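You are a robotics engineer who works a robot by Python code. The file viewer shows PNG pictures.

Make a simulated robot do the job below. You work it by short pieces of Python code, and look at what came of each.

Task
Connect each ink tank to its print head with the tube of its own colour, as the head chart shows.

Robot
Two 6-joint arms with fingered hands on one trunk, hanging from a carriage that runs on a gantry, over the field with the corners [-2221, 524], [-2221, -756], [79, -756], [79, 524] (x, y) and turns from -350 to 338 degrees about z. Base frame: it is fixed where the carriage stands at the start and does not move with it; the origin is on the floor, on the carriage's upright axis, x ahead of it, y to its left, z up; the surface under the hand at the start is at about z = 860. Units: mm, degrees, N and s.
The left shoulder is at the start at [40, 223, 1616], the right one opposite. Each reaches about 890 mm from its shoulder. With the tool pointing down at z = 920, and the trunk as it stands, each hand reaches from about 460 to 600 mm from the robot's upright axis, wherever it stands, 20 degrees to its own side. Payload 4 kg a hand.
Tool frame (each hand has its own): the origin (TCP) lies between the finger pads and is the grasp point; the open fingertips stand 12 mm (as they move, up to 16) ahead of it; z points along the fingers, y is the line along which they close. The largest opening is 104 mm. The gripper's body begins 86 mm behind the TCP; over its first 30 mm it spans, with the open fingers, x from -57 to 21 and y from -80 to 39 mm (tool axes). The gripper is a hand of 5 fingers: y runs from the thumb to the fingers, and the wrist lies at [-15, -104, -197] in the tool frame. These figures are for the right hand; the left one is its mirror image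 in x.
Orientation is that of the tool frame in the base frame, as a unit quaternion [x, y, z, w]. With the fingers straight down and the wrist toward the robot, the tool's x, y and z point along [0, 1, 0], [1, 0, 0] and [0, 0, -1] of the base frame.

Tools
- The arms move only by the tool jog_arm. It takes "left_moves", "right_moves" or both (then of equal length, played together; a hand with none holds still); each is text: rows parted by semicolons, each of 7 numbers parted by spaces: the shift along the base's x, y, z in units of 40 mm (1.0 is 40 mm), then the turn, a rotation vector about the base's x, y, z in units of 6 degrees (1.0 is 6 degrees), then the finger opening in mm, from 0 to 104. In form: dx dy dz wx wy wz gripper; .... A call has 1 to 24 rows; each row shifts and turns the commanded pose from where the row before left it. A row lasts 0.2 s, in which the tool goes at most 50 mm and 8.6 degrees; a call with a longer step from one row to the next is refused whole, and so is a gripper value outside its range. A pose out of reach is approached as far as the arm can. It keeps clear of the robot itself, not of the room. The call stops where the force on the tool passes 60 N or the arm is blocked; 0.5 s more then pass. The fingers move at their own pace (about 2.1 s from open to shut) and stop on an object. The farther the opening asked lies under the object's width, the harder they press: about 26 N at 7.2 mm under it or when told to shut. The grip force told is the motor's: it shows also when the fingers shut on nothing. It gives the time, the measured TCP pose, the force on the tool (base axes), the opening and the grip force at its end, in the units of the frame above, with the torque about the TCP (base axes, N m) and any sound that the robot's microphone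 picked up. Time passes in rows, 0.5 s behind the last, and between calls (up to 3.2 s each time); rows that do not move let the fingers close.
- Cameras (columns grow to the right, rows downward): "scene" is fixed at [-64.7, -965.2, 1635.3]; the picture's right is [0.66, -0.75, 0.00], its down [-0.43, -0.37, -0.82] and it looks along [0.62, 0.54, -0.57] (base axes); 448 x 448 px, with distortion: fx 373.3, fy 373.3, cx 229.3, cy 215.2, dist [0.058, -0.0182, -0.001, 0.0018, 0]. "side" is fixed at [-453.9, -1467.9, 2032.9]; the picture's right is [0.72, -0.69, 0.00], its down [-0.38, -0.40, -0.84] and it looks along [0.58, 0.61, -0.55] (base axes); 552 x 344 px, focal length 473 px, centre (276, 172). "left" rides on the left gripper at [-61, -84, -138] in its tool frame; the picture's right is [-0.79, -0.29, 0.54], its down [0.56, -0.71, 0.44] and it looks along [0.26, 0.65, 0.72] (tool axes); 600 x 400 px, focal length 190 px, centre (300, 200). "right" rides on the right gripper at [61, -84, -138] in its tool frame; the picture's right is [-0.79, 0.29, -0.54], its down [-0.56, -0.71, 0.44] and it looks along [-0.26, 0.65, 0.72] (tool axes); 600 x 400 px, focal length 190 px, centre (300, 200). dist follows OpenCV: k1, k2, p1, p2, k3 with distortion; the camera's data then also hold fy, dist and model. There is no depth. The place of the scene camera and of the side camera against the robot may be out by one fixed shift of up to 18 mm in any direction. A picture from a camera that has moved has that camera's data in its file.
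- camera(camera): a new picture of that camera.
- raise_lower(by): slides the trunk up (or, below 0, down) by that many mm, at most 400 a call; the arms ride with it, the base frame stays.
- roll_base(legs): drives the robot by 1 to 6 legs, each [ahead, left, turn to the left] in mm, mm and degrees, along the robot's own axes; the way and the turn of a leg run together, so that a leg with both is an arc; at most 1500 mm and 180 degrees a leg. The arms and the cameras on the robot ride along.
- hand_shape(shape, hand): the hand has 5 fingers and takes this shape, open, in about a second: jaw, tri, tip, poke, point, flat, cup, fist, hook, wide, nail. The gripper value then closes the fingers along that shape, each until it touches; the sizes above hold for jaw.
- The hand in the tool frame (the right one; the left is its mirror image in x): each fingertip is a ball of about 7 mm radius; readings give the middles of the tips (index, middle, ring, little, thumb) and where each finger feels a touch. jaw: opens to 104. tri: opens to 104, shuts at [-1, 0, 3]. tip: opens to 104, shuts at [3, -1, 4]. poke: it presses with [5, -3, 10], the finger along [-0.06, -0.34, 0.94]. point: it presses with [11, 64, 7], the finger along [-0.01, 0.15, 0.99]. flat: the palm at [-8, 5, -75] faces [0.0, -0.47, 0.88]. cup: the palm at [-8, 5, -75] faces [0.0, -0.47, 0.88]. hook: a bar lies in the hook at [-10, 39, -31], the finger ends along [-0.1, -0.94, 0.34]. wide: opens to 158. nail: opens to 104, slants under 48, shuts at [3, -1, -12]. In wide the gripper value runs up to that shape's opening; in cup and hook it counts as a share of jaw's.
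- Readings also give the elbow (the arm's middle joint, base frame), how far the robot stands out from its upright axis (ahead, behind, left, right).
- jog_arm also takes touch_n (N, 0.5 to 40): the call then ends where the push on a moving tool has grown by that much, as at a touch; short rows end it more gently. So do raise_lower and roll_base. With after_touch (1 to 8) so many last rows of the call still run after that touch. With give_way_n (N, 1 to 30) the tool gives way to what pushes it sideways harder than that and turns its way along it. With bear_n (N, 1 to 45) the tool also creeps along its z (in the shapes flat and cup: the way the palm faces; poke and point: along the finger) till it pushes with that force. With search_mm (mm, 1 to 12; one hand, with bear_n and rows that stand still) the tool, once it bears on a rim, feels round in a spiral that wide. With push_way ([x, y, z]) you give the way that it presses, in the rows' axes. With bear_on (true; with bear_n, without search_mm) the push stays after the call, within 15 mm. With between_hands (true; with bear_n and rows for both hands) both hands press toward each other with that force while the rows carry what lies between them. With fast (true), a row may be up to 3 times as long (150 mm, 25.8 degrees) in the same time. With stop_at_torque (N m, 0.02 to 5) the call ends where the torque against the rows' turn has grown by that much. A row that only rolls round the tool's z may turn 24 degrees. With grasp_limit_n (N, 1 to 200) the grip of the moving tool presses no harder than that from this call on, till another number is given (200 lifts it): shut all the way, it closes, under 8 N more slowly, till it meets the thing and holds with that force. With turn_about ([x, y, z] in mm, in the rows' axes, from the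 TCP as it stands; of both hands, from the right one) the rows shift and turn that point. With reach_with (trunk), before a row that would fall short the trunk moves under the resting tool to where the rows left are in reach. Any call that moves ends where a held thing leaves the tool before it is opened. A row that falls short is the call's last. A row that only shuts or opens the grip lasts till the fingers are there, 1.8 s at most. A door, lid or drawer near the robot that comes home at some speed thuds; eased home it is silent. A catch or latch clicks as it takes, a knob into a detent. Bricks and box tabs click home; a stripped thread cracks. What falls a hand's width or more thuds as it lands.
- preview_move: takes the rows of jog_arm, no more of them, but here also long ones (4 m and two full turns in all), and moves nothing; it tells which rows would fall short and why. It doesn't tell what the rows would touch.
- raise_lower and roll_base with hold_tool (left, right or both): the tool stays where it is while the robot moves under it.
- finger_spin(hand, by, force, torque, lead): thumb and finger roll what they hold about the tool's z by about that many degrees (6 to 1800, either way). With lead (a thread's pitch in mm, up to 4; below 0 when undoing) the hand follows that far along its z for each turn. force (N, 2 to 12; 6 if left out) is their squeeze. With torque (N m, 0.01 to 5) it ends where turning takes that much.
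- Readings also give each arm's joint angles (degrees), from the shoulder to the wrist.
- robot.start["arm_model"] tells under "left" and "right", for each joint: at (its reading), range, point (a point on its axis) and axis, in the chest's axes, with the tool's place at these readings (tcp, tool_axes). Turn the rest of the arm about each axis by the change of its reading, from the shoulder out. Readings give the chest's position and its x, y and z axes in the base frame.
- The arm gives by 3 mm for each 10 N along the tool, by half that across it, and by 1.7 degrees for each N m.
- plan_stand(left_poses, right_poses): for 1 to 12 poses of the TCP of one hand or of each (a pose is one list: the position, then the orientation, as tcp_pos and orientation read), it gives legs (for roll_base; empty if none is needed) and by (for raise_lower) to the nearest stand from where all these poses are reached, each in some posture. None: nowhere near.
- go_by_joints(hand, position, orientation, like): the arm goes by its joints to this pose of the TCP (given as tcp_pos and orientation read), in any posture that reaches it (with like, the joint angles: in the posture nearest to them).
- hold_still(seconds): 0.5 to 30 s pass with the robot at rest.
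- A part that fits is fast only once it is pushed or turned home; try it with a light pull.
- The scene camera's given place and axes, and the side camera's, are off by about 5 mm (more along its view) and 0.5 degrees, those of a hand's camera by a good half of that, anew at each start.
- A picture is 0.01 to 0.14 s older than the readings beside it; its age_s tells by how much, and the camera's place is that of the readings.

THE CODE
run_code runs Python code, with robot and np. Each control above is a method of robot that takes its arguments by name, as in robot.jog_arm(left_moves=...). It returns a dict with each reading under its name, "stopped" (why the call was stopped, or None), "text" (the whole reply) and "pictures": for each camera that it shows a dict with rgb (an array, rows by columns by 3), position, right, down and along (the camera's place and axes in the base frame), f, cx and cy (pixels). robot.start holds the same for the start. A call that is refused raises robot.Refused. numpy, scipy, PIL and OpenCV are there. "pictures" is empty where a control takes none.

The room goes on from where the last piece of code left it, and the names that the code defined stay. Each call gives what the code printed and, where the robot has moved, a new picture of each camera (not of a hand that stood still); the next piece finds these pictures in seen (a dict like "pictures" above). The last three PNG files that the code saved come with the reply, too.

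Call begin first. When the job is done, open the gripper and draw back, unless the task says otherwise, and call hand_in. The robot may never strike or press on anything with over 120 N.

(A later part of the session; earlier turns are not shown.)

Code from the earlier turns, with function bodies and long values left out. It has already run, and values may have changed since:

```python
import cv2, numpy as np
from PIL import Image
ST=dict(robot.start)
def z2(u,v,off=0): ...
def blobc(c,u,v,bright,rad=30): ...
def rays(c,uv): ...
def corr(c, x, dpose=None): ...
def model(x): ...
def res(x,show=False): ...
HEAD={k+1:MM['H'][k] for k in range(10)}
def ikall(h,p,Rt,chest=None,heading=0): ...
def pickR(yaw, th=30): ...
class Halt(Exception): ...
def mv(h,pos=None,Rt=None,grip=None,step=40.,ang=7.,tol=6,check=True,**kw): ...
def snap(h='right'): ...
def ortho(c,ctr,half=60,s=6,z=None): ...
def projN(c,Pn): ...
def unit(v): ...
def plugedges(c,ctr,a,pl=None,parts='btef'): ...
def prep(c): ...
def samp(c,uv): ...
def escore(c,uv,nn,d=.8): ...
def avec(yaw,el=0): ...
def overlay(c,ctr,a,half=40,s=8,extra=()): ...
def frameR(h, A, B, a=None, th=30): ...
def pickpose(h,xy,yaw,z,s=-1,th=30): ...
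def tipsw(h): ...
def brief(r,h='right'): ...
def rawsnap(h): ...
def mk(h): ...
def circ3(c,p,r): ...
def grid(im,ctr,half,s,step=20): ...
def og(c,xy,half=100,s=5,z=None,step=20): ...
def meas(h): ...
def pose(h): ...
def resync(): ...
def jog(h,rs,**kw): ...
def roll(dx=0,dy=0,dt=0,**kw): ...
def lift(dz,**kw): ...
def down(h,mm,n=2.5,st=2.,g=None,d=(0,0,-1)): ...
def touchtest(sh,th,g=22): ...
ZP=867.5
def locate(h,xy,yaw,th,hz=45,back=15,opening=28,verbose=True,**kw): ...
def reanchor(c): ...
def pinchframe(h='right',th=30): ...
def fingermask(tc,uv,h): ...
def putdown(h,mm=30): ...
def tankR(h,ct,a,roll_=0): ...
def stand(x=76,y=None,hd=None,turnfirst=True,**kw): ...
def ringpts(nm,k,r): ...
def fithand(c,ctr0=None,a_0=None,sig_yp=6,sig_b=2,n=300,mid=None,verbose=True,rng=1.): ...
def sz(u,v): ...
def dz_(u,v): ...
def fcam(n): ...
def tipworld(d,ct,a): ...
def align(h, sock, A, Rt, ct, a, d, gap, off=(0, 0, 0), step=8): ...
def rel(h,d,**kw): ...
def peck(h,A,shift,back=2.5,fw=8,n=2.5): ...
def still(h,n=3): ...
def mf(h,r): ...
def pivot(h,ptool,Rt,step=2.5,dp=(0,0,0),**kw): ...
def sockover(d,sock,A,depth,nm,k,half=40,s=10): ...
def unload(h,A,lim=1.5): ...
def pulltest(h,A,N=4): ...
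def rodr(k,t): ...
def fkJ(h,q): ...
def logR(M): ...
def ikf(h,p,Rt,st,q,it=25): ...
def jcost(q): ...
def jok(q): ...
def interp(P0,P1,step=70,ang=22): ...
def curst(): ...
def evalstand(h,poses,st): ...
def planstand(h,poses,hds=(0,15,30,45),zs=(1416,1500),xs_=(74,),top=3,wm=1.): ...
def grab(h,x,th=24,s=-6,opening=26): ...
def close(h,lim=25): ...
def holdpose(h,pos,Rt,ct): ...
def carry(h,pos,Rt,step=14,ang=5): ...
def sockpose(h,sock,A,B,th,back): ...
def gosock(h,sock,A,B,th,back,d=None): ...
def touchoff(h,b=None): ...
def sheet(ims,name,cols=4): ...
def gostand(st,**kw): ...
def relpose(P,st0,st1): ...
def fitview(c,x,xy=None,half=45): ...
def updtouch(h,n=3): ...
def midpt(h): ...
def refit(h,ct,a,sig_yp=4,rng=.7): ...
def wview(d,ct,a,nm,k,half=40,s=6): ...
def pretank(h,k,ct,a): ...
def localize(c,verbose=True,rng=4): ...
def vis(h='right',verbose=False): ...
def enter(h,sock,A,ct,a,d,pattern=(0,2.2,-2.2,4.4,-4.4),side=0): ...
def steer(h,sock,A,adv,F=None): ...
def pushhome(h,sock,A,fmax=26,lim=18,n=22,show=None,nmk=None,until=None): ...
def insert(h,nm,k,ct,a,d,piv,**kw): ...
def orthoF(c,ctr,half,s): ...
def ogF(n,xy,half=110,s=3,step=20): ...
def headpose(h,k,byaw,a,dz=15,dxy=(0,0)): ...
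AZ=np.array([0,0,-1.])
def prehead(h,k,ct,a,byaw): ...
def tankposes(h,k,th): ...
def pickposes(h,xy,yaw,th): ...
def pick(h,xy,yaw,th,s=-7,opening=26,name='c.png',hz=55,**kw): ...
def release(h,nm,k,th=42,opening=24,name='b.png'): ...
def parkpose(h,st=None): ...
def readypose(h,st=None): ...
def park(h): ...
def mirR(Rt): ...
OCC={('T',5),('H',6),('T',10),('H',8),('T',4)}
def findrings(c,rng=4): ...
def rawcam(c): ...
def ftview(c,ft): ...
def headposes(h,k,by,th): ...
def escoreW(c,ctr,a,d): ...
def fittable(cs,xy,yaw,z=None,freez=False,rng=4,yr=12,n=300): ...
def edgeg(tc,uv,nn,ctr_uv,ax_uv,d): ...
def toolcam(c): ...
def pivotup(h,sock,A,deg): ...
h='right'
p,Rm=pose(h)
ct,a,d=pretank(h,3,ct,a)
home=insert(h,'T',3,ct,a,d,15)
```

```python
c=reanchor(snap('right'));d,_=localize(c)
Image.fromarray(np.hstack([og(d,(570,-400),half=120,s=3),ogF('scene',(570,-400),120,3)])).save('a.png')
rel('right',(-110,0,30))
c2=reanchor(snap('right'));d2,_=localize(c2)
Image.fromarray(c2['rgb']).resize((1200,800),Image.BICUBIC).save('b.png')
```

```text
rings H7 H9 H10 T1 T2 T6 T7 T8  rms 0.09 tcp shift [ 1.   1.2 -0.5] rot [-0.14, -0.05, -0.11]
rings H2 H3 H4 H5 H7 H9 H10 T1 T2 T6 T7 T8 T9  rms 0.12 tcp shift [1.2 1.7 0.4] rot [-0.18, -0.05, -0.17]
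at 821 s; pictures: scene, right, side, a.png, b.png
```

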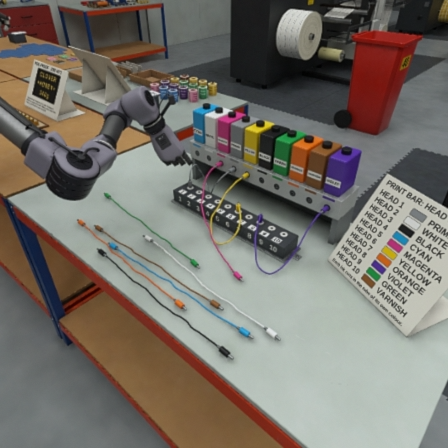

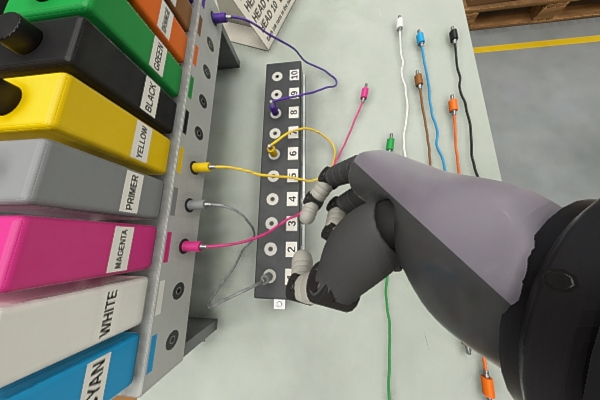

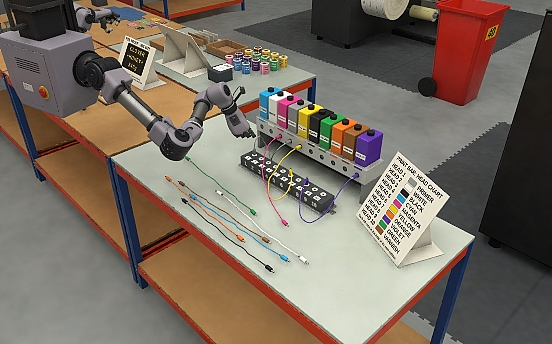

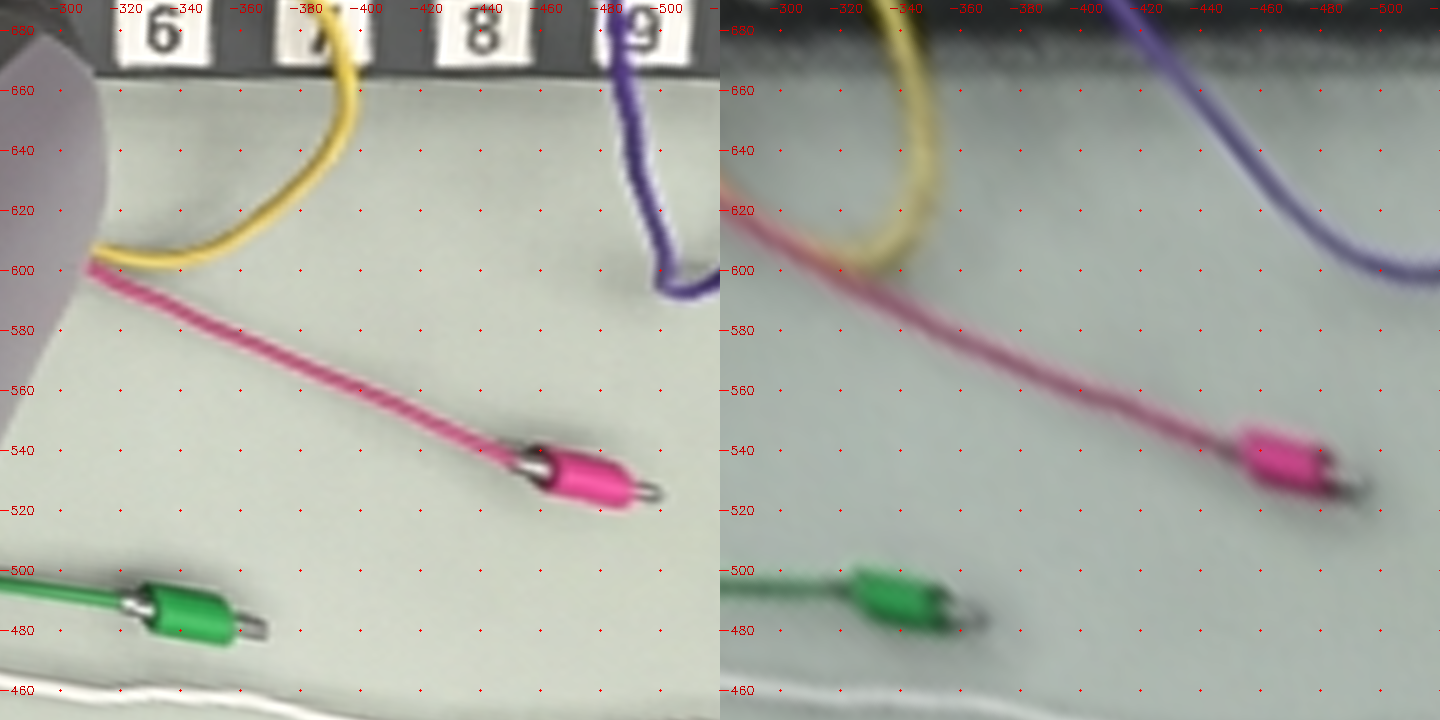

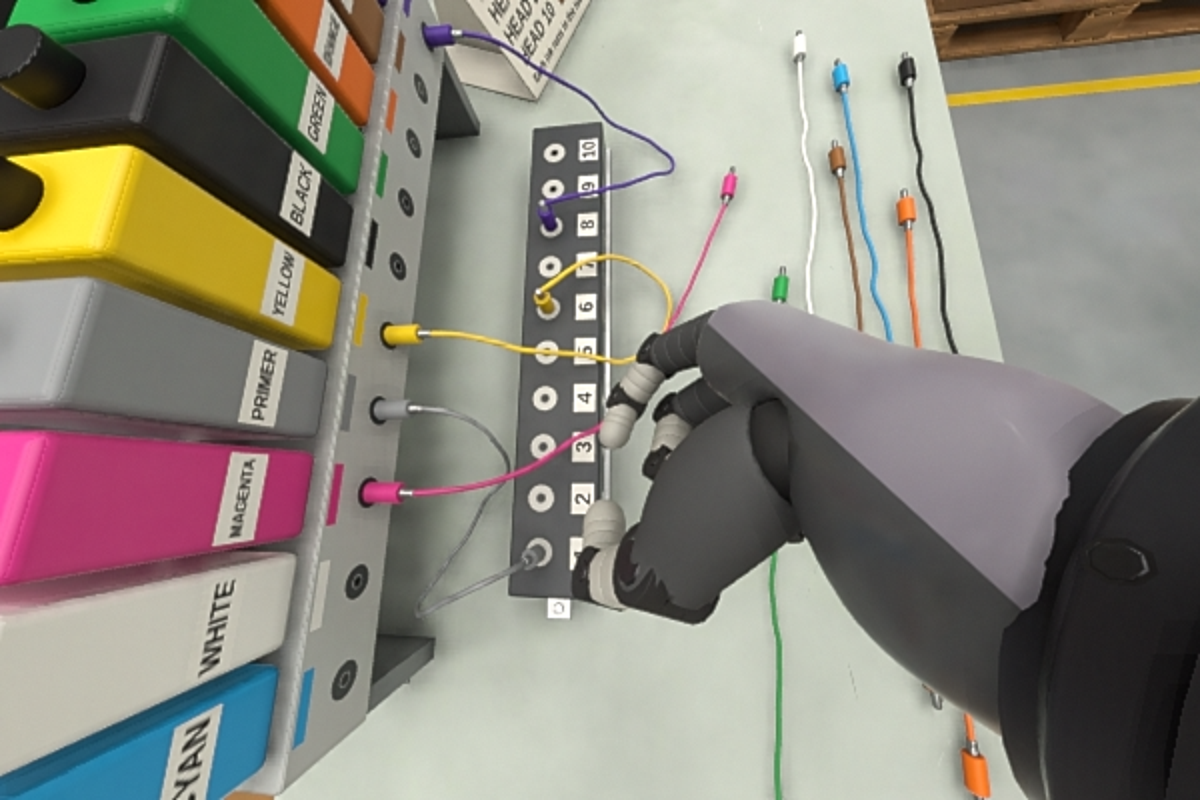

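```python
park('right')
h='left'
xm,sc=fittable([d2],(531,-473),258);print(xm,sc)
st1=planstand(h,pickposes(h,(531,-473),258,23),hds=(0,10,20))
st2=planstand(h,headposes(h,5,-15,26),hds=(0,10,20))
print(ST['right_elbow'],pose('right')[0])
```

```text
[ 531.8 -471.9  258. ] 5.953970909118652
1.83 [74.0, -693.0, 0.0, 1416.0] [[-1, 11, 115, 27, -78, 17], [-2, 9, 105, 27, -68, 11], [-3, 4, 96, 24, -60, 6], [-2, 6, 113, 23, -76, 13]]
1.83 [74.0, -750.0, 0.0, 1416.0] [[-2, 25, 113, 38, -72, 19], [-3, 20, 103, 37, -64, 12], [-3, 14, 94, 34, -58, 5], [-3, 19, 112, 34, -72, 17]]
1.83 [74.0, -750.0, 0.0, 1416.0] [[-2, 25, 113, 38, -72, 19], [-3, 20, 103, 37, -64, 12], [-3, 14, 94, 34, -58, 5], [-3, 19, 112, 34, -72, 17]]
1.28 [74.0, -285.0, -20.0, 1416.0] [[0, 12, 108, 57, -42, -106], [8, 12, 83, 78, -37, -132], [12, 10, 84, 57, -48, -105]]
1.41 [74.0, -355.0, -10.0, 1416.0] [[7, 11, 102, 66, -50, -115], [16, 11, 74, 82, -47, -141], [20, 8, 75, 62, -56, -116]]
1.42 [74.0, -355.0, -20.0, 1416.0] [[-5, 27, 109, 72, -34, -107], [5, 23, 83, 92, -37, -137], [9, 21, 85, 69, -47, -108]]
[411.1, -57.9, 1190.6] [ 775.7   41.8 1331.2]
at 827 s; pictures: scene, right, side
```

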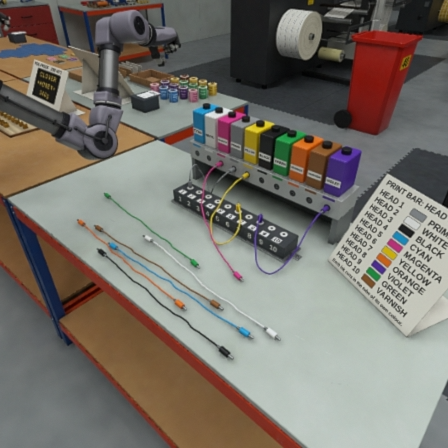

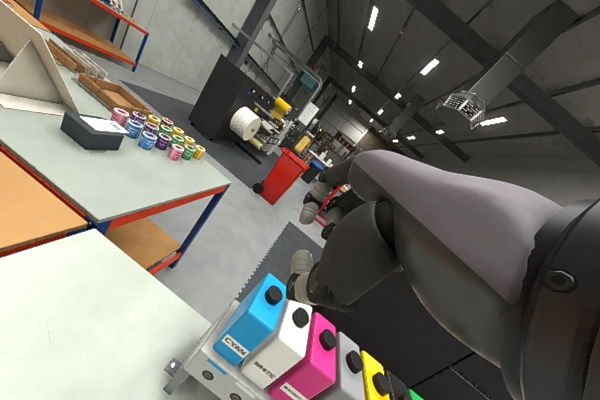

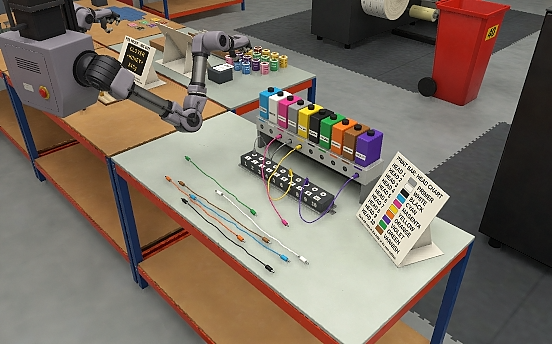

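```python
stand(74,-690,-5)
h='left'
mv(h,*readypose(h))
mv(h,*pickpose(h,xm[:2],xm[2],ZP+120,s=-24,th=23))
ct,a=pick(h,xm[:2],xm[2],23,s=-5,opening=24)
```

```text
plug [ 531.7 -472.5  257.6] score 5.58
down: tip heights [7.9 9.2] touch [[-2.9, 14.4, -5.2], None, None, None, None] ok True
heights at close [6.8 8.2]
{'tcp_pos': [533.6, -469.6, 869.2], 'force': [-0.9, 0.1, 0.5], 'mean force': [-0.19, -0.14, -0.05], 'torque': [0.03, 0.04, 0.0], 'grip_width': 9.0, 'grip_force': 10.4, 'touch': [[-5.3, 5.3, -12.5], None, None, None, [-1.2, -9.3, -11.8]]} [[-7.5, 8.7, -11.9], [0.9, -13.7, -13.3]] []
touch off [0.5 0.1 0.6]
inhand ctr [ -4.2  -3.4 -11. ] a [-0.884, -0.317, 0.342] tip [-28.3 -12.1  -1.6] s 1.9 score 4.74 yaw -5.2 theta 19.5
at 845 s; pictures: scene, right, left, side, c.png
```

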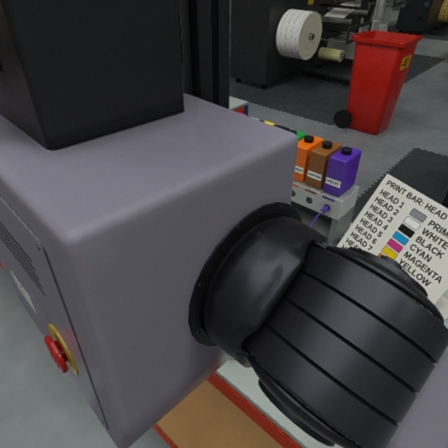

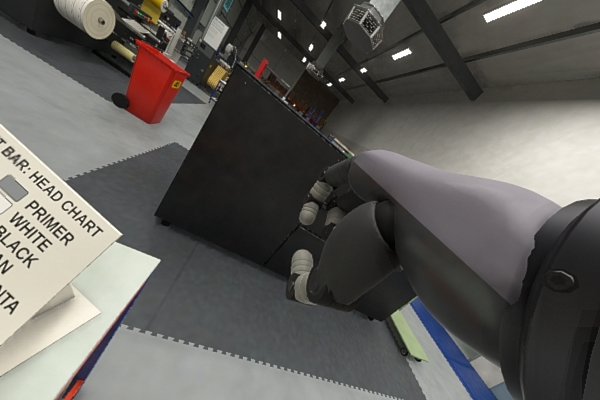

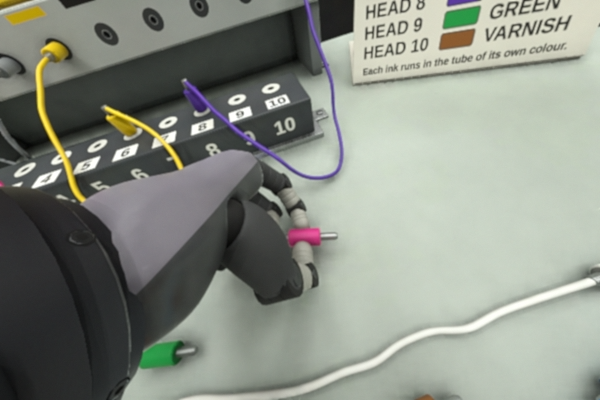

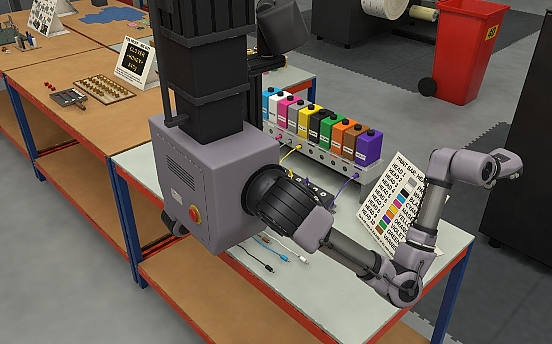

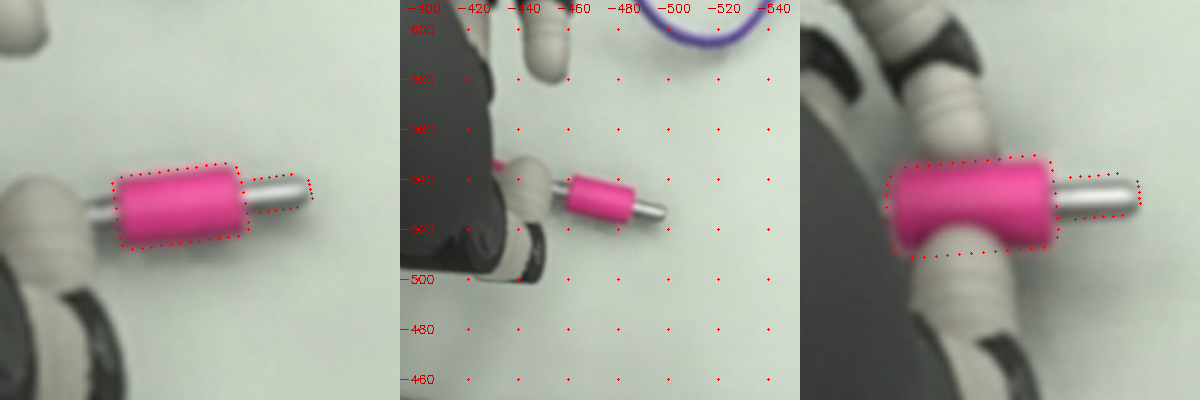

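```python
p,Rm=pose(h);carry(h,p+Rm@pinchframe(h)[0]+[0,0,90],Rm)
carry(h,(570,-455,1040),Rm)
stand(74,-560,-10)
k=5;byaw=-15
print(pose(h)[0])
st=planstand(h,[pose(h)]+headposes(h,k,byaw,22),hds=(0,10,20))
Rh=frameR(h,AZ,avec(byaw),a)
```

```text
[ 583.8 -380.6 1027.6]
2.72 [74.0, -524.0, -10.0, 1416.0] [[4, 7, 120, 21, -87, 22], [3, 41, 90, 114, -43, -141], [19, 30, 56, 114, -57, -162], [21, 28, 65, 88, -60, -128]]
2.83 [74.0, -454.0, -20.0, 1416.0] [[-2, 7, 125, 14, -85, 31], [-12, 51, 101, 126, -24, -145], [3, 36, 73, 124, -41, -160], [6, 35, 81, 90, -46, -117]]
3.62 [72.0, -568.0, -10.0, 1417.0] [[2, 19, 120, 31, -82, 26], [4, 45, 83, 122, -48, -147], [25, 32, 43, 117, -64, -168], [25, 32, 56, 93, -64, -135]]
at 851 s; pictures: scene, right, left, side
```

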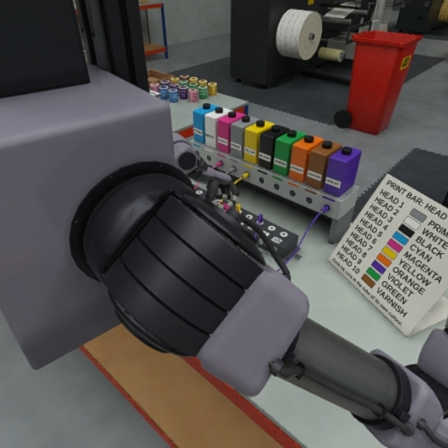

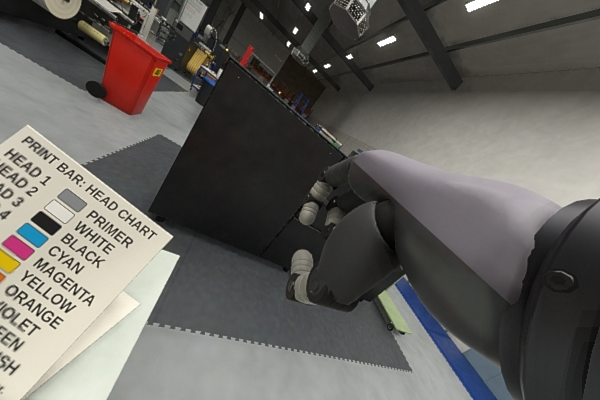

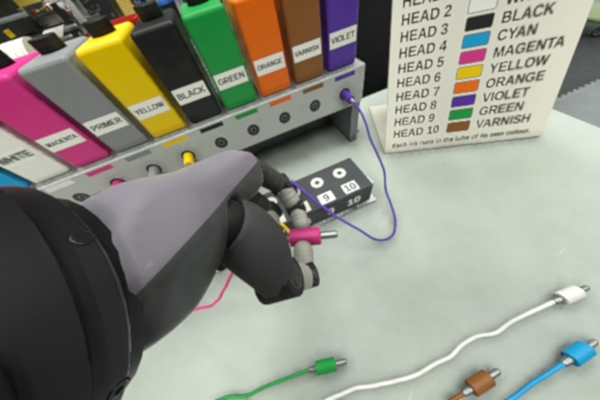

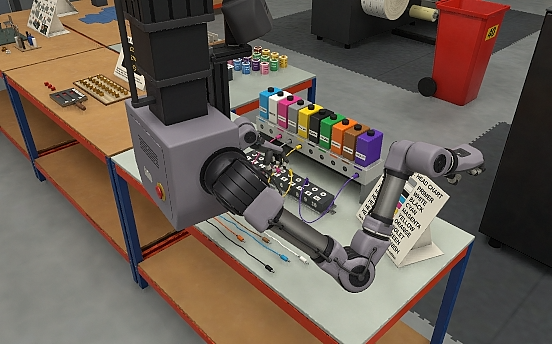

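```python
carry(h,(655,-330,1046),Rh)
stand(74,-380,-15,hold_tool='left')
carry(h,HEAD[k]+[-65,0,128],Rh); carry(h,HEAD[k]+[-5,0,90],Rh)
print(ST[h+'_joint angles'],ST[h+'_force'])
c=reanchor(snap(h));d,_=localize(c)
Image.fromarray(c['rgb']).resize((1200,800),Image.BICUBIC).save('b.png')
```

```text
[6.5, 24.9, 0.0, 89.6, 99.5, -39.7, -136.6] [0.0, 0.2, 0.5]
rings H4 H5 H7 T6 T7 T8 T9  rms 0.05 tcp shift [ 0.8 -0.1  3.1] rot [0.07, 0.06, 0.34]
at 866 s; pictures: scene, right, left, side, b.png
```

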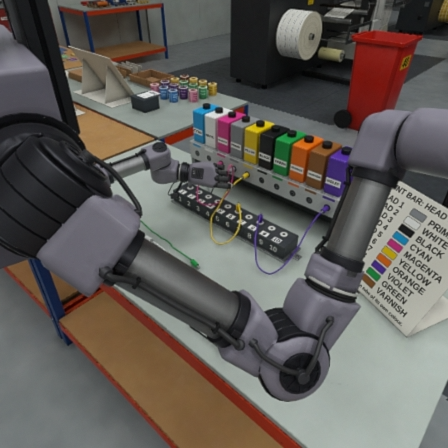

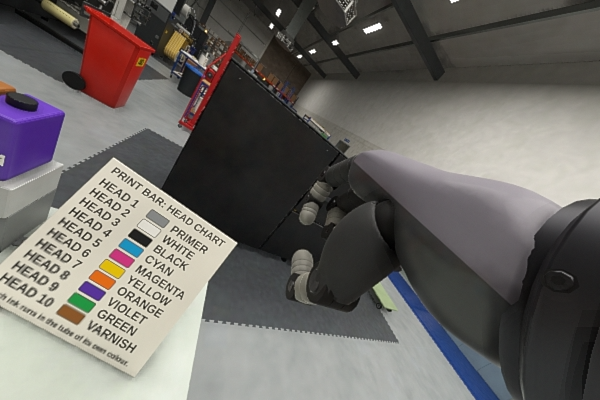

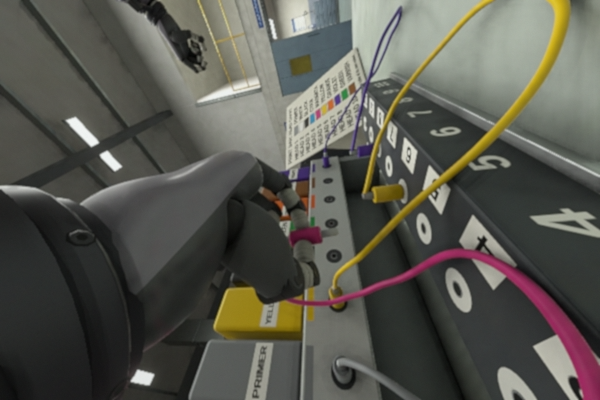

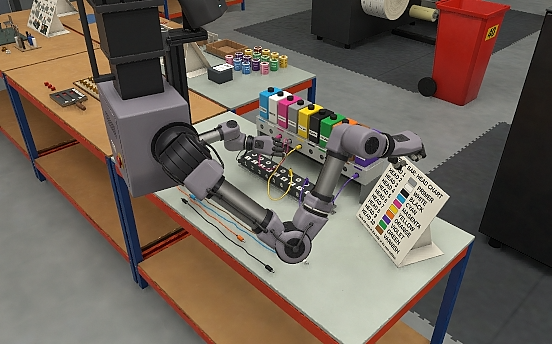

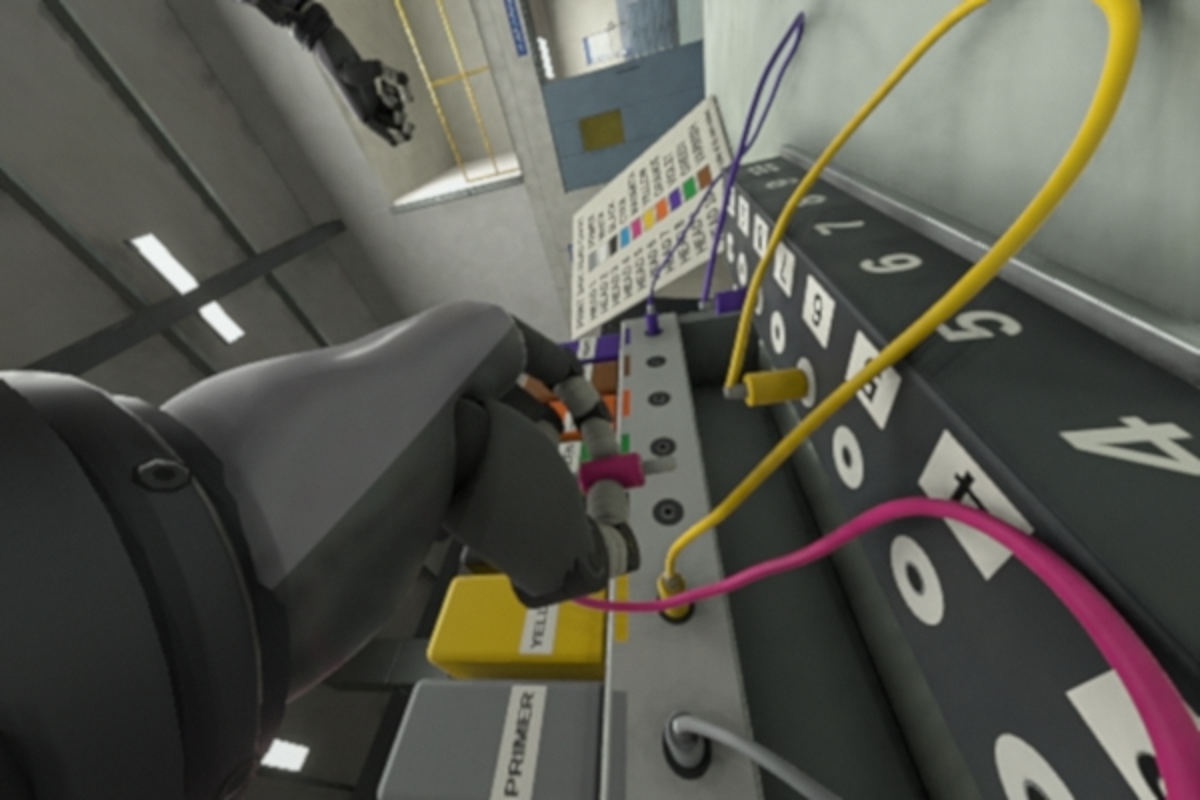

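```python
ct,a,d=prehead(h,k,ct,a,byaw)
```

```text
toff [0.4 0.1 1.5]
inhand ctr [-4.3 -3.3 -9.9] a [-0.904, -0.252, 0.345] tip [-28.9 -10.2  -0.5] s 1.7 score 3.94 yaw -1.2 theta 19.5
rings H4 H5 H7 T6 T7 T8 T9  rms 0.04 tcp shift [0.2 0.9 2.3] rot [-0.06, -0.07, 0.3]
inhand ctr [ -4.   -3.4 -10.3] a [-0.903, -0.255, 0.345] tip [-28.6 -10.4  -0.8] s 1.3 score 4.15 yaw -1.4 theta 19.6
rings H4 H5 T9  rms 0.03 tcp shift [0.4 0.1 2.1] rot [-0.0, -0.02, -0.02]
inhand ctr [-5.1 -4.2 -9.6] a [-0.895, -0.283, 0.345] tip [-29.5 -11.9  -0.2] s 3.0 score 3.59 yaw -3.1 theta 19.6
rings T9  rms 0.01 tcp shift [0.6 0.5 2.2] rot [-0.01, 0.01, 0.05]
tip-sock [ 1.   1.8 11. ] [0.009, 0.028, -1.0] cam [ 602.5 -159.5  931.5] [8.5, 21.9, 0.0, 79.9, 101.9, -41.2, -149.0] [-0.3, -0.8, 0.2]
at 869 s; pictures: scene, left, side, b.png
```

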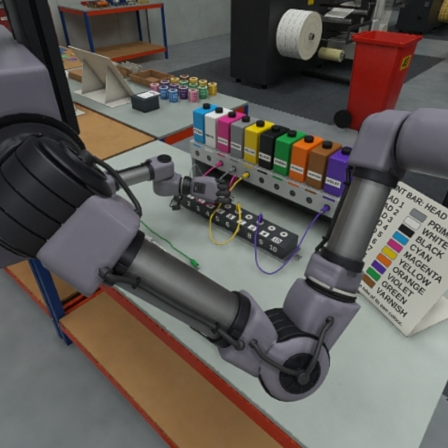

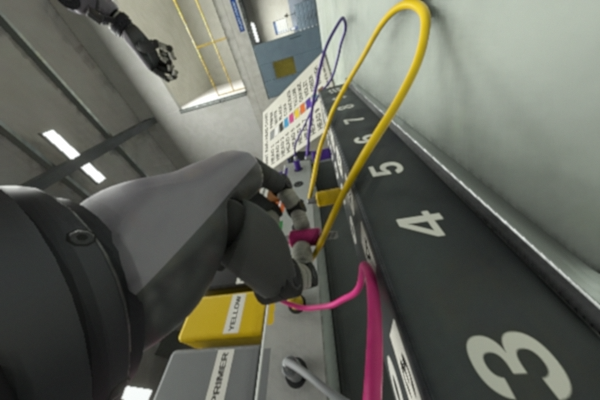

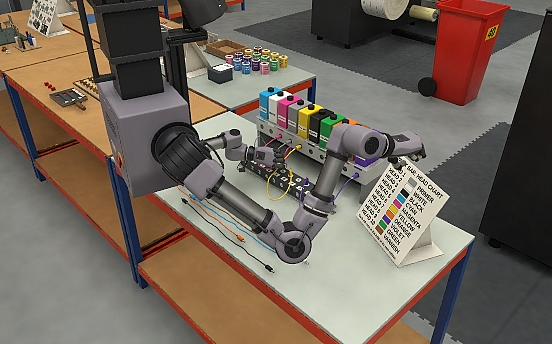

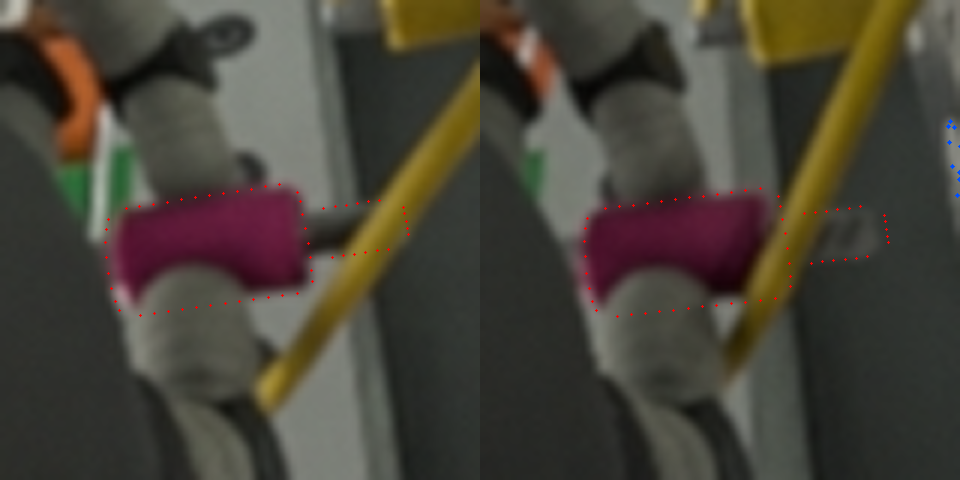

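```python
ct=np.array([-4.2,-3.4,-10.2]);a=unit(np.array([-0.903,-0.255,0.345]))
home=insert(h,'H',k,ct,a,d,20)
print(home,ST[h+'_touch'],ST[h+'_force'])
```

```text
try 0 depth 5.5 [1.2, -1.8, 1.6] True
1N(1.4) b26.1 e5.6 | 5N(2.1) b24.0 e3.7 -> F [-1.  -1.8  5. ] home False
pivoted; toff [0.6 0.1 2.2] [ 0.3 -0.9  2.1] back 23.2
!! heard: snap
1N(0.9) b23.5 e1.8 | 4N(1.3) b23.1 e2.6 | 4N(1.9) b22.4 e2.3 | 4N(2.4) b20.3 e0.7 | 4N(3.5) b19.7 e0.9 | 8N(2.5) b19.4 e0.7 | 11N(3.0) b18.5 e1.3 | 12N(2.8) b17.5 e0.7 | 13N(2.4) b16.8 e1.1 | 14N(1.7) b16.4 e1.4 | 16N(3.0) b15.3 e1.8 -> F [ 2.8 -4.3 10.8] home True
True [[-4.9, 5.0, -7.3], None, None, None, [2.8, -7.0, -9.0]] [2.3, -3.4, 10.7]
at 891 s; pictures: scene, left, side, a.png
```

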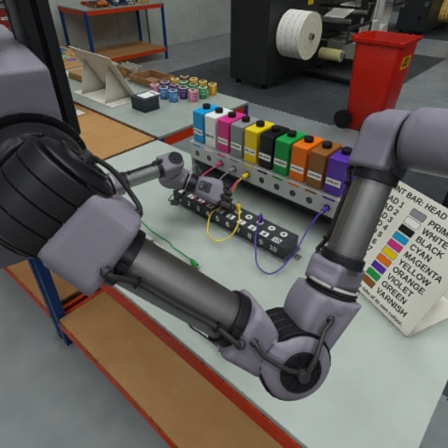

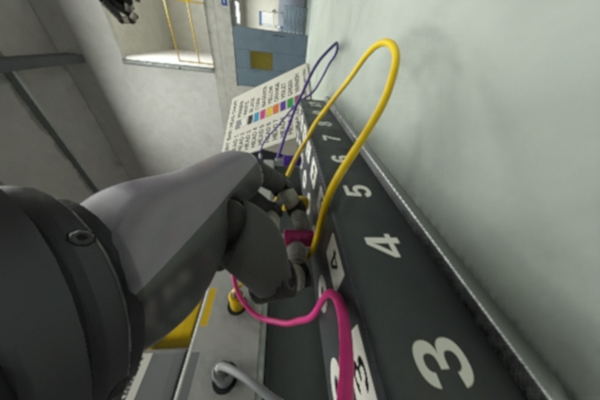

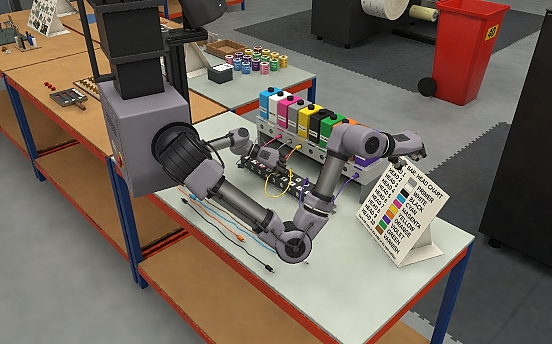

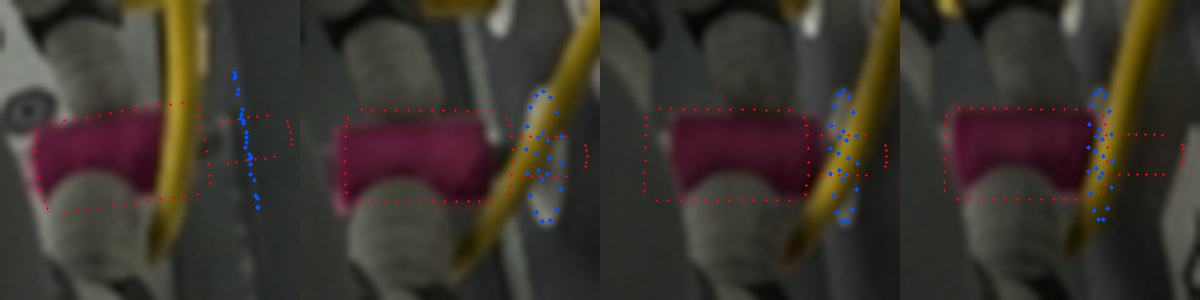

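```python
release(h,'H',k,opening=22); OCC.add(('H',k))
rel(h,(-40,0,50))
c=snap(h);Image.fromarray(c['rgb']).resize((1200,800),Image.BICUBIC).save('c.png')
```

```text
pull 4.31 after opening [0.1, 0.1, 0.0] None
[-0.7, 0.1, -0.1] None
at 905 s; pictures: scene, left, side, b.png, c.png
```

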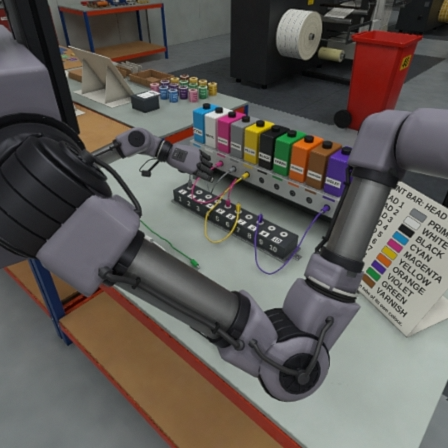

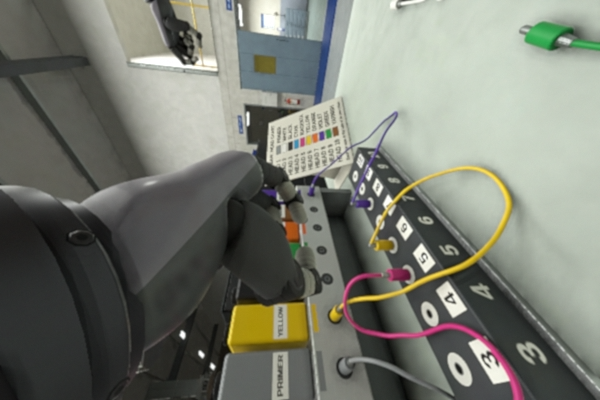

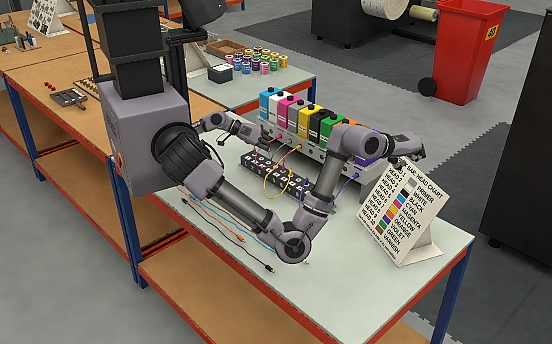

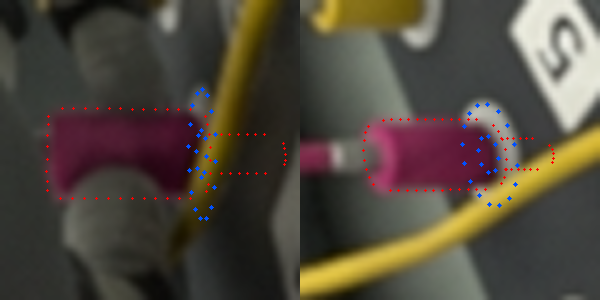

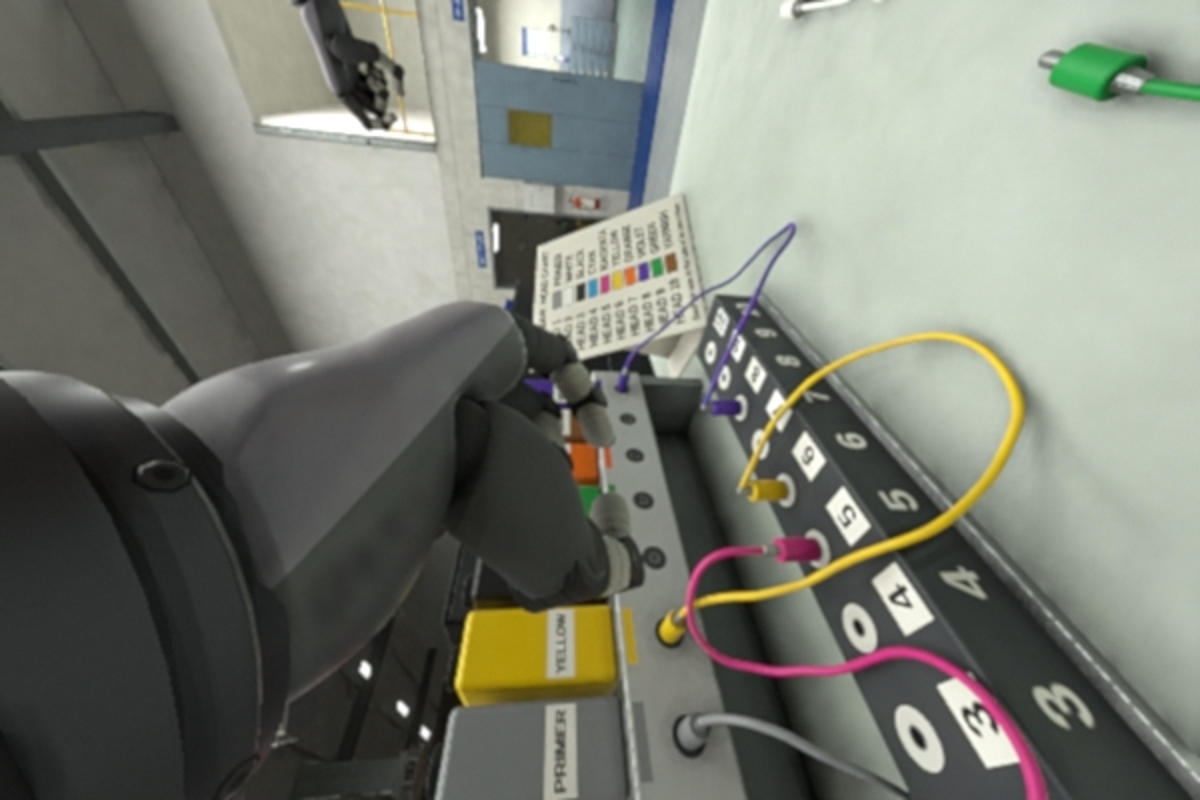

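```python
for kk in (7,8,9):
    print('left tank',kk);planstand('left',tankposes('left',kk,26),hds=(10,20,30,40),wm=.2)
for kk,by in ((9,15),(10,15),(7,-40),(3,-40)):
    print('right head',kk,by);planstand('right',headposes('right',kk,by,22),hds=(0,15,30,45),wm=.2)
for kk,by in ((2,40),(7,40),(9,40)):
    print('left head',kk,by);planstand('left',headposes('left',kk,by,22),hds=(0,15,30,45),wm=.2)
print('left pick');planstand('left',pickposes('left',(487,-343),260,27),hds=(0,10,20))
```

```text
left tank 7
0.32 [74.0, -682.0, -20.0, 1500.0] [[6, 28, 94, 11, -92, 136], [39, 20, 36, 1, -66, 124], [27, 19, 51, -5, -57, 141]]
0.35 [74.0, -750.0, -20.0, 1500.0] [[2, 39, 92, 22, -86, 137], [43, 26, 26, 6, -59, 117], [27, 25, 47, 3, -53, 136]]
0.35 [74.0, -750.0, -20.0, 1500.0] [[2, 39, 92, 22, -86, 137], [43, 26, 26, 6, -59, 117], [27, 25, 47, 3, -53, 136]]
left tank 8
0.33 [74.0, -750.0, -20.0, 1500.0] [[6, 29, 94, 12, -92, 136], [39, 20, 36, 2, -66, 123], [27, 20, 51, -4, -56, 141]]
0.33 [74.0, -750.0, -20.0, 1500.0] [[6, 29, 94, 12, -92, 136], [39, 20, 36, 2, -66, 123], [27, 20, 51, -4, -56, 141]]
0.33 [74.0, -750.0, -20.0, 1500.0] [[6, 29, 94, 12, -92, 136], [39, 20, 36, 2, -66, 123], [27, 20, 51, -4, -56, 141]]
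left tank 9
0.57 [74.0, -750.0, -20.0, 1500.0] [[10, 18, 94, 2, -95, 134], [39, 15, 39, -3, -68, 128], [28, 13, 51, -11, -59, 145]]
0.57 [74.0, -750.0, -20.0, 1500.0] [[10, 18, 94, 2, -95, 134], [39, 15, 39, -3, -68, 128], [28, 13, 51, -11, -59, 145]]
0.57 [74.0, -750.0, -20.0, 1500.0] [[10, 18, 94, 2, -95, 134], [39, 15, 39, -3, -68, 128], [28, 13, 51, -11, -59, 145]]
right head 9 15
0.31 [74.0, -492.0, 30.0, 1416.0] [[-5, 11, 110, 49, -30, -101], [3, 14, 87, 81, -24, -134], [7, 12, 89, 50, -41, -94]]
0.43 [74.0, -422.0, 15.0, 1416.0] [[4, 6, 104, 61, -44, -118], [13, 8, 77, 83, -40, -144], [17, 5, 79, 55, -52, -110]]
0.67 [74.0, -352.0, 15.0, 1416.0] [[0, 19, 105, 75, -40, -118], [11, 17, 77, 94, -41, -147], [15, 14, 81, 65, -52, -112]]
right head 10 15
0.32 [74.0, -538.0, 30.0, 1416.0] [[-5, 11, 110, 49, -30, -101], [3, 14, 87, 81, -24, -134], [7, 12, 89, 50, -41, -94]]
0.44 [74.0, -468.0, 15.0, 1416.0] [[4, 6, 104, 61, -44, -118], [13, 8, 77, 83, -40, -144], [17, 5, 79, 55, -52, -110]]
0.67 [74.0, -398.0, 15.0, 1416.0] [[0, 19, 105, 75, -40, -118], [11, 17, 77, 94, -41, -147], [15, 14, 81, 65, -52, -112]]
right head 7 -40
0.15 [74.0, -341.0, 45.0, 1416.0] [[-13, 8, 100, -72, -50, 21], [-6, 12, 75, -85, -45, 45], [-8, 13, 87, -50, -44, 26]]
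0.16 [74.0, -201.0, 30.0, 1416.0] [[-15, 14, 100, -66, -36, 20], [-7, 16, 74, -92, -30, 53], [-6, 15, 86, -40, -31, 13]]
0.17 [74.0, -271.0, 45.0, 1416.0] [[-23, 20, 105, -66, -52, 29], [-15, 20, 79, -81, -44, 50], [-17, 23, 91, -46, -43, 33]]
right head 3 -40
0.21 [74.0, -157.0, 45.0, 1416.0] [[-13, 8, 100, -72, -50, 21], [-6, 12, 75, -85, -45, 45], [-8, 13, 87, -50, -44, 26]]
0.22 [74.0, -17.0, 30.0, 1416.0] [[-15, 14, 100, -66, -36, 20], [-7, 16, 74, -92, -30, 53], [-6, 15, 86, -40, -31, 13]]
0.23 [74.0, -87.0, 45.0, 1416.0] [[-23, 20, 105, -66, -52, 29], [-15, 20, 79, -81, -44, 50], [-17, 23, 91, -46, -43, 33]]
left head 2 40
0.05 [74.0, -346.0, -30.0, 1416.0] [[-23, 29, 101, -64, -38, 34], [-12, 26, 74, -91, -29, 62], [-13, 26, 86, -38, -27, 23]]
0.07 [74.0, -276.0, -30.0, 1416.0] [[-15, 14, 100, -66, -36, 20], [-7, 16, 74, -93, -30, 53], [-6, 15, 86, -40, -31, 13]]
0.10 [74.0, -276.0, -45.0, 1416.0] [[-34, 34, 107, -62, -57, 43], [-23, 28, 81, -78, -45, 59], [-27, 34, 92, -45, -41, 47]]
left head 7 40
0.07 [74.0, -366.0, -45.0, 1416.0] [[-13, 8, 100, -72, -50, 21], [-6, 12, 75, -85, -45, 45], [-8, 13, 87, -50, -44, 26]]
0.08 [74.0, -506.0, -30.0, 1416.0] [[-15, 14, 100, -66, -36, 20], [-7, 16, 74, -93, -30, 53], [-6, 15, 86, -40, -31, 13]]
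0.09 [74.0, -436.0, -45.0, 1416.0] [[-23, 20, 105, -66, -52, 29], [-15, 20, 79, -81, -45, 50], [-17, 23, 91, -46, -43, 33]]
left head 9 40
0.10 [74.0, -457.0, -45.0, 1416.0] [[-13, 8, 100, -72, -50, 21], [-6, 12, 75, -85, -45, 45], [-8, 13, 87, -50, -44, 26]]
0.11 [74.0, -597.0, -30.0, 1416.0] [[-15, 14, 100, -66, -36, 20], [-7, 16, 74, -93, -30, 53], [-6, 15, 86, -40, -31, 13]]
0.12 [74.0, -527.0, -45.0, 1416.0] [[-23, 20, 105, -66, -52, 29], [-15, 20, 79, -81, -45, 50], [-17, 23, 91, -46, -43, 33]]
left pick
0.52 [74.0, -564.0, 0.0, 1416.0] [[-10, 16, 122, 32, -74, 23], [-11, 13, 112, 32, -65, 16], [-10, 7, 103, 29, -59, 9], [-10, 9, 120, 27, -74, 19]]
0.53 [74.0, -494.0, -20.0, 1500.0] [[-31, 21, 118, 20, -46, 42], [-27, 16, 105, 22, -38, 33], [-22, 10, 94, 22, -33, 25], [-29, 14, 115, 17, -46, 37]]
0.60 [74.0, -634.0, 0.0, 1416.0] [[-13, 35, 118, 46, -62, 27], [-12, 28, 108, 44, -58, 17], [-11, 19, 100, 41, -55, 9], [-13, 28, 117, 41, -64, 24]]
at 905 s; pictures: none, as the robot has not moved
```

```python
for kk in (7,8,9):
    print('left tank',kk);planstand('left',tankposes('left',kk,26),hds=(10,20,25,30,40),zs=(1416,),wm=.2)
h='left'
mv(h,(600,-280,1060),pickpose(h,(487,-343),275,ZP+120,s=-24,th=27)[1])
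stand(74,-570,-3,hold_tool='left')
mv(h,*pickpose(h,(487,-343),260,ZP+120,s=-24,th=27),grip=22)
c=reanchor(snap(h));d,_=localize(c)
xg,sc=fittable([d],(487,-343),260);print(xg,sc)
Image.fromarray(og(d,(480,-330),half=80,s=5)).save('a.png')
```

```text
left tank 7
0.53 [74.0, -750.0, -20.0, 1416.0] [[1, 49, 104, 33, -95, 144], [35, 30, 53, 11, -80, 120], [23, 30, 67, 7, -69, 137]]
0.53 [74.0, -750.0, -20.0, 1416.0] [[1, 49, 104, 33, -95, 144], [35, 30, 53, 11, -80, 120], [23, 30, 67, 7, -69, 137]]
0.53 [74.0, -750.0, -20.0, 1416.0] [[1, 49, 104, 33, -95, 144], [35, 30, 53, 11, -80, 120], [23, 30, 67, 7, -69, 137]]
left tank 8
1.81 [74.0, -750.0, -20.0, 1416.0] [[8, 35, 105, 20, -104, 140], [35, 24, 58, 5, -84, 124], [24, 23, 69, 0, -73, 139]]
1.81 [74.0, -750.0, -20.0, 1416.0] [[8, 35, 105, 20, -104, 140], [35, 24, 58, 5, -84, 124], [24, 23, 69, 0, -73, 139]]
1.81 [74.0, -750.0, -20.0, 1416.0] [[8, 35, 105, 20, -104, 140], [35, 24, 58, 5, -84, 124], [24, 23, 69, 0, -73, 139]]
left tank 9
2.17 [74.0, -750.0, -10.0, 1416.0] [[25, 5, 92, -10, -106, 120], [49, 5, 39, -11, -77, 124], [37, 3, 55, -17, -68, 136]]
2.17 [74.0, -750.0, -10.0, 1416.0] [[25, 5, 92, -10, -106, 120], [49, 5, 39, -11, -77, 124], [37, 3, 55, -17, -68, 136]]
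2.17 [74.0, -750.0, -10.0, 1416.0] [[25, 5, 92, -10, -106, 120], [49, 5, 39, -11, -77, 124], [37, 3, 55, -17, -68, 136]]
Traceback (most recent call last):
  File "code114", line 5, in <module>
    stand(74,-570,-3,hold_tool='left')
    ~~~~~^^^^^^^^^^^^^^^^^^^^^^^^^^^^^
  File "code39", line 13, in stand
    if r['stopped'] or np.hypot(b[0]-x,b[1]-y)>20 or abs(b[2]-hd)>3: raise Halt(r['text'])
                                                                     ^^^^^^^^^^^^^^^^^^^^^
Halt: clock: 910.0
left_tcp_pos: [601.3, -278.8, 1060.1]
left_orientation: [0.561, 0.792, -0.179, 0.159]
left_force: [-0.6, 0.1, 0.0]
left_torque: [-0.02, 0.02, -0.03]
left_grip_width: 22.6
left_grip_force: 0.0
left_shape: nail
left_fingertips: [[-8.2, 17.8, -11.7], [10.7, -4.4, -46.8], [25.6, -7.6, -55.3], [42.2, -8.9, -61.7], [0.4, -19.2, -11.9]]
left_joint angles: [6.9, -9.8, 0.0, 120.2, -4.4, -87.6, 35.3]
left_elbow: [213.7, -242.4, 1085.9]
right_tcp_pos: [613.9, -877.4, 1329.7]
right_orientation: [0.747, 0.613, 0.163, 0.2]
right_force: [0.0, 0.5, -0.2]
right_torque: [0.01, 0.0, -0.03]
right_grip_width: 24.7
right_grip_force: 0.0
right_shape: nail
right_fingertips: [[8.2, 19.5, -11.2], [-9.2, -4.1, -46.8], [-26.2, -6.9, -56.4], [-42.3, -9.0, -60.9], [-0.3, -20.1, -13.5]]
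right_joint angles: [36.5, 28.2, 0.0, 114.3, 23.9, -81.5, 11.5]
right_elbow: [242.4, -806.8, 1192.7]
trunk travel left (down, up): [-591.0, 209.0]
robot x, y, heading: [77.0, -385.9, -10.7]
stands out: [658.0, 94.0, 296.0, 456.0]
chest position: [74.3, -381.8, 1417.8]
chest axes: [[0.9824, -0.187, 0.0], [0.187, 0.9824, 0.0], [0.0, 0.0, 1.0]]
cut short: leg 1
at 910 s; pictures: scene, right, left, side
```

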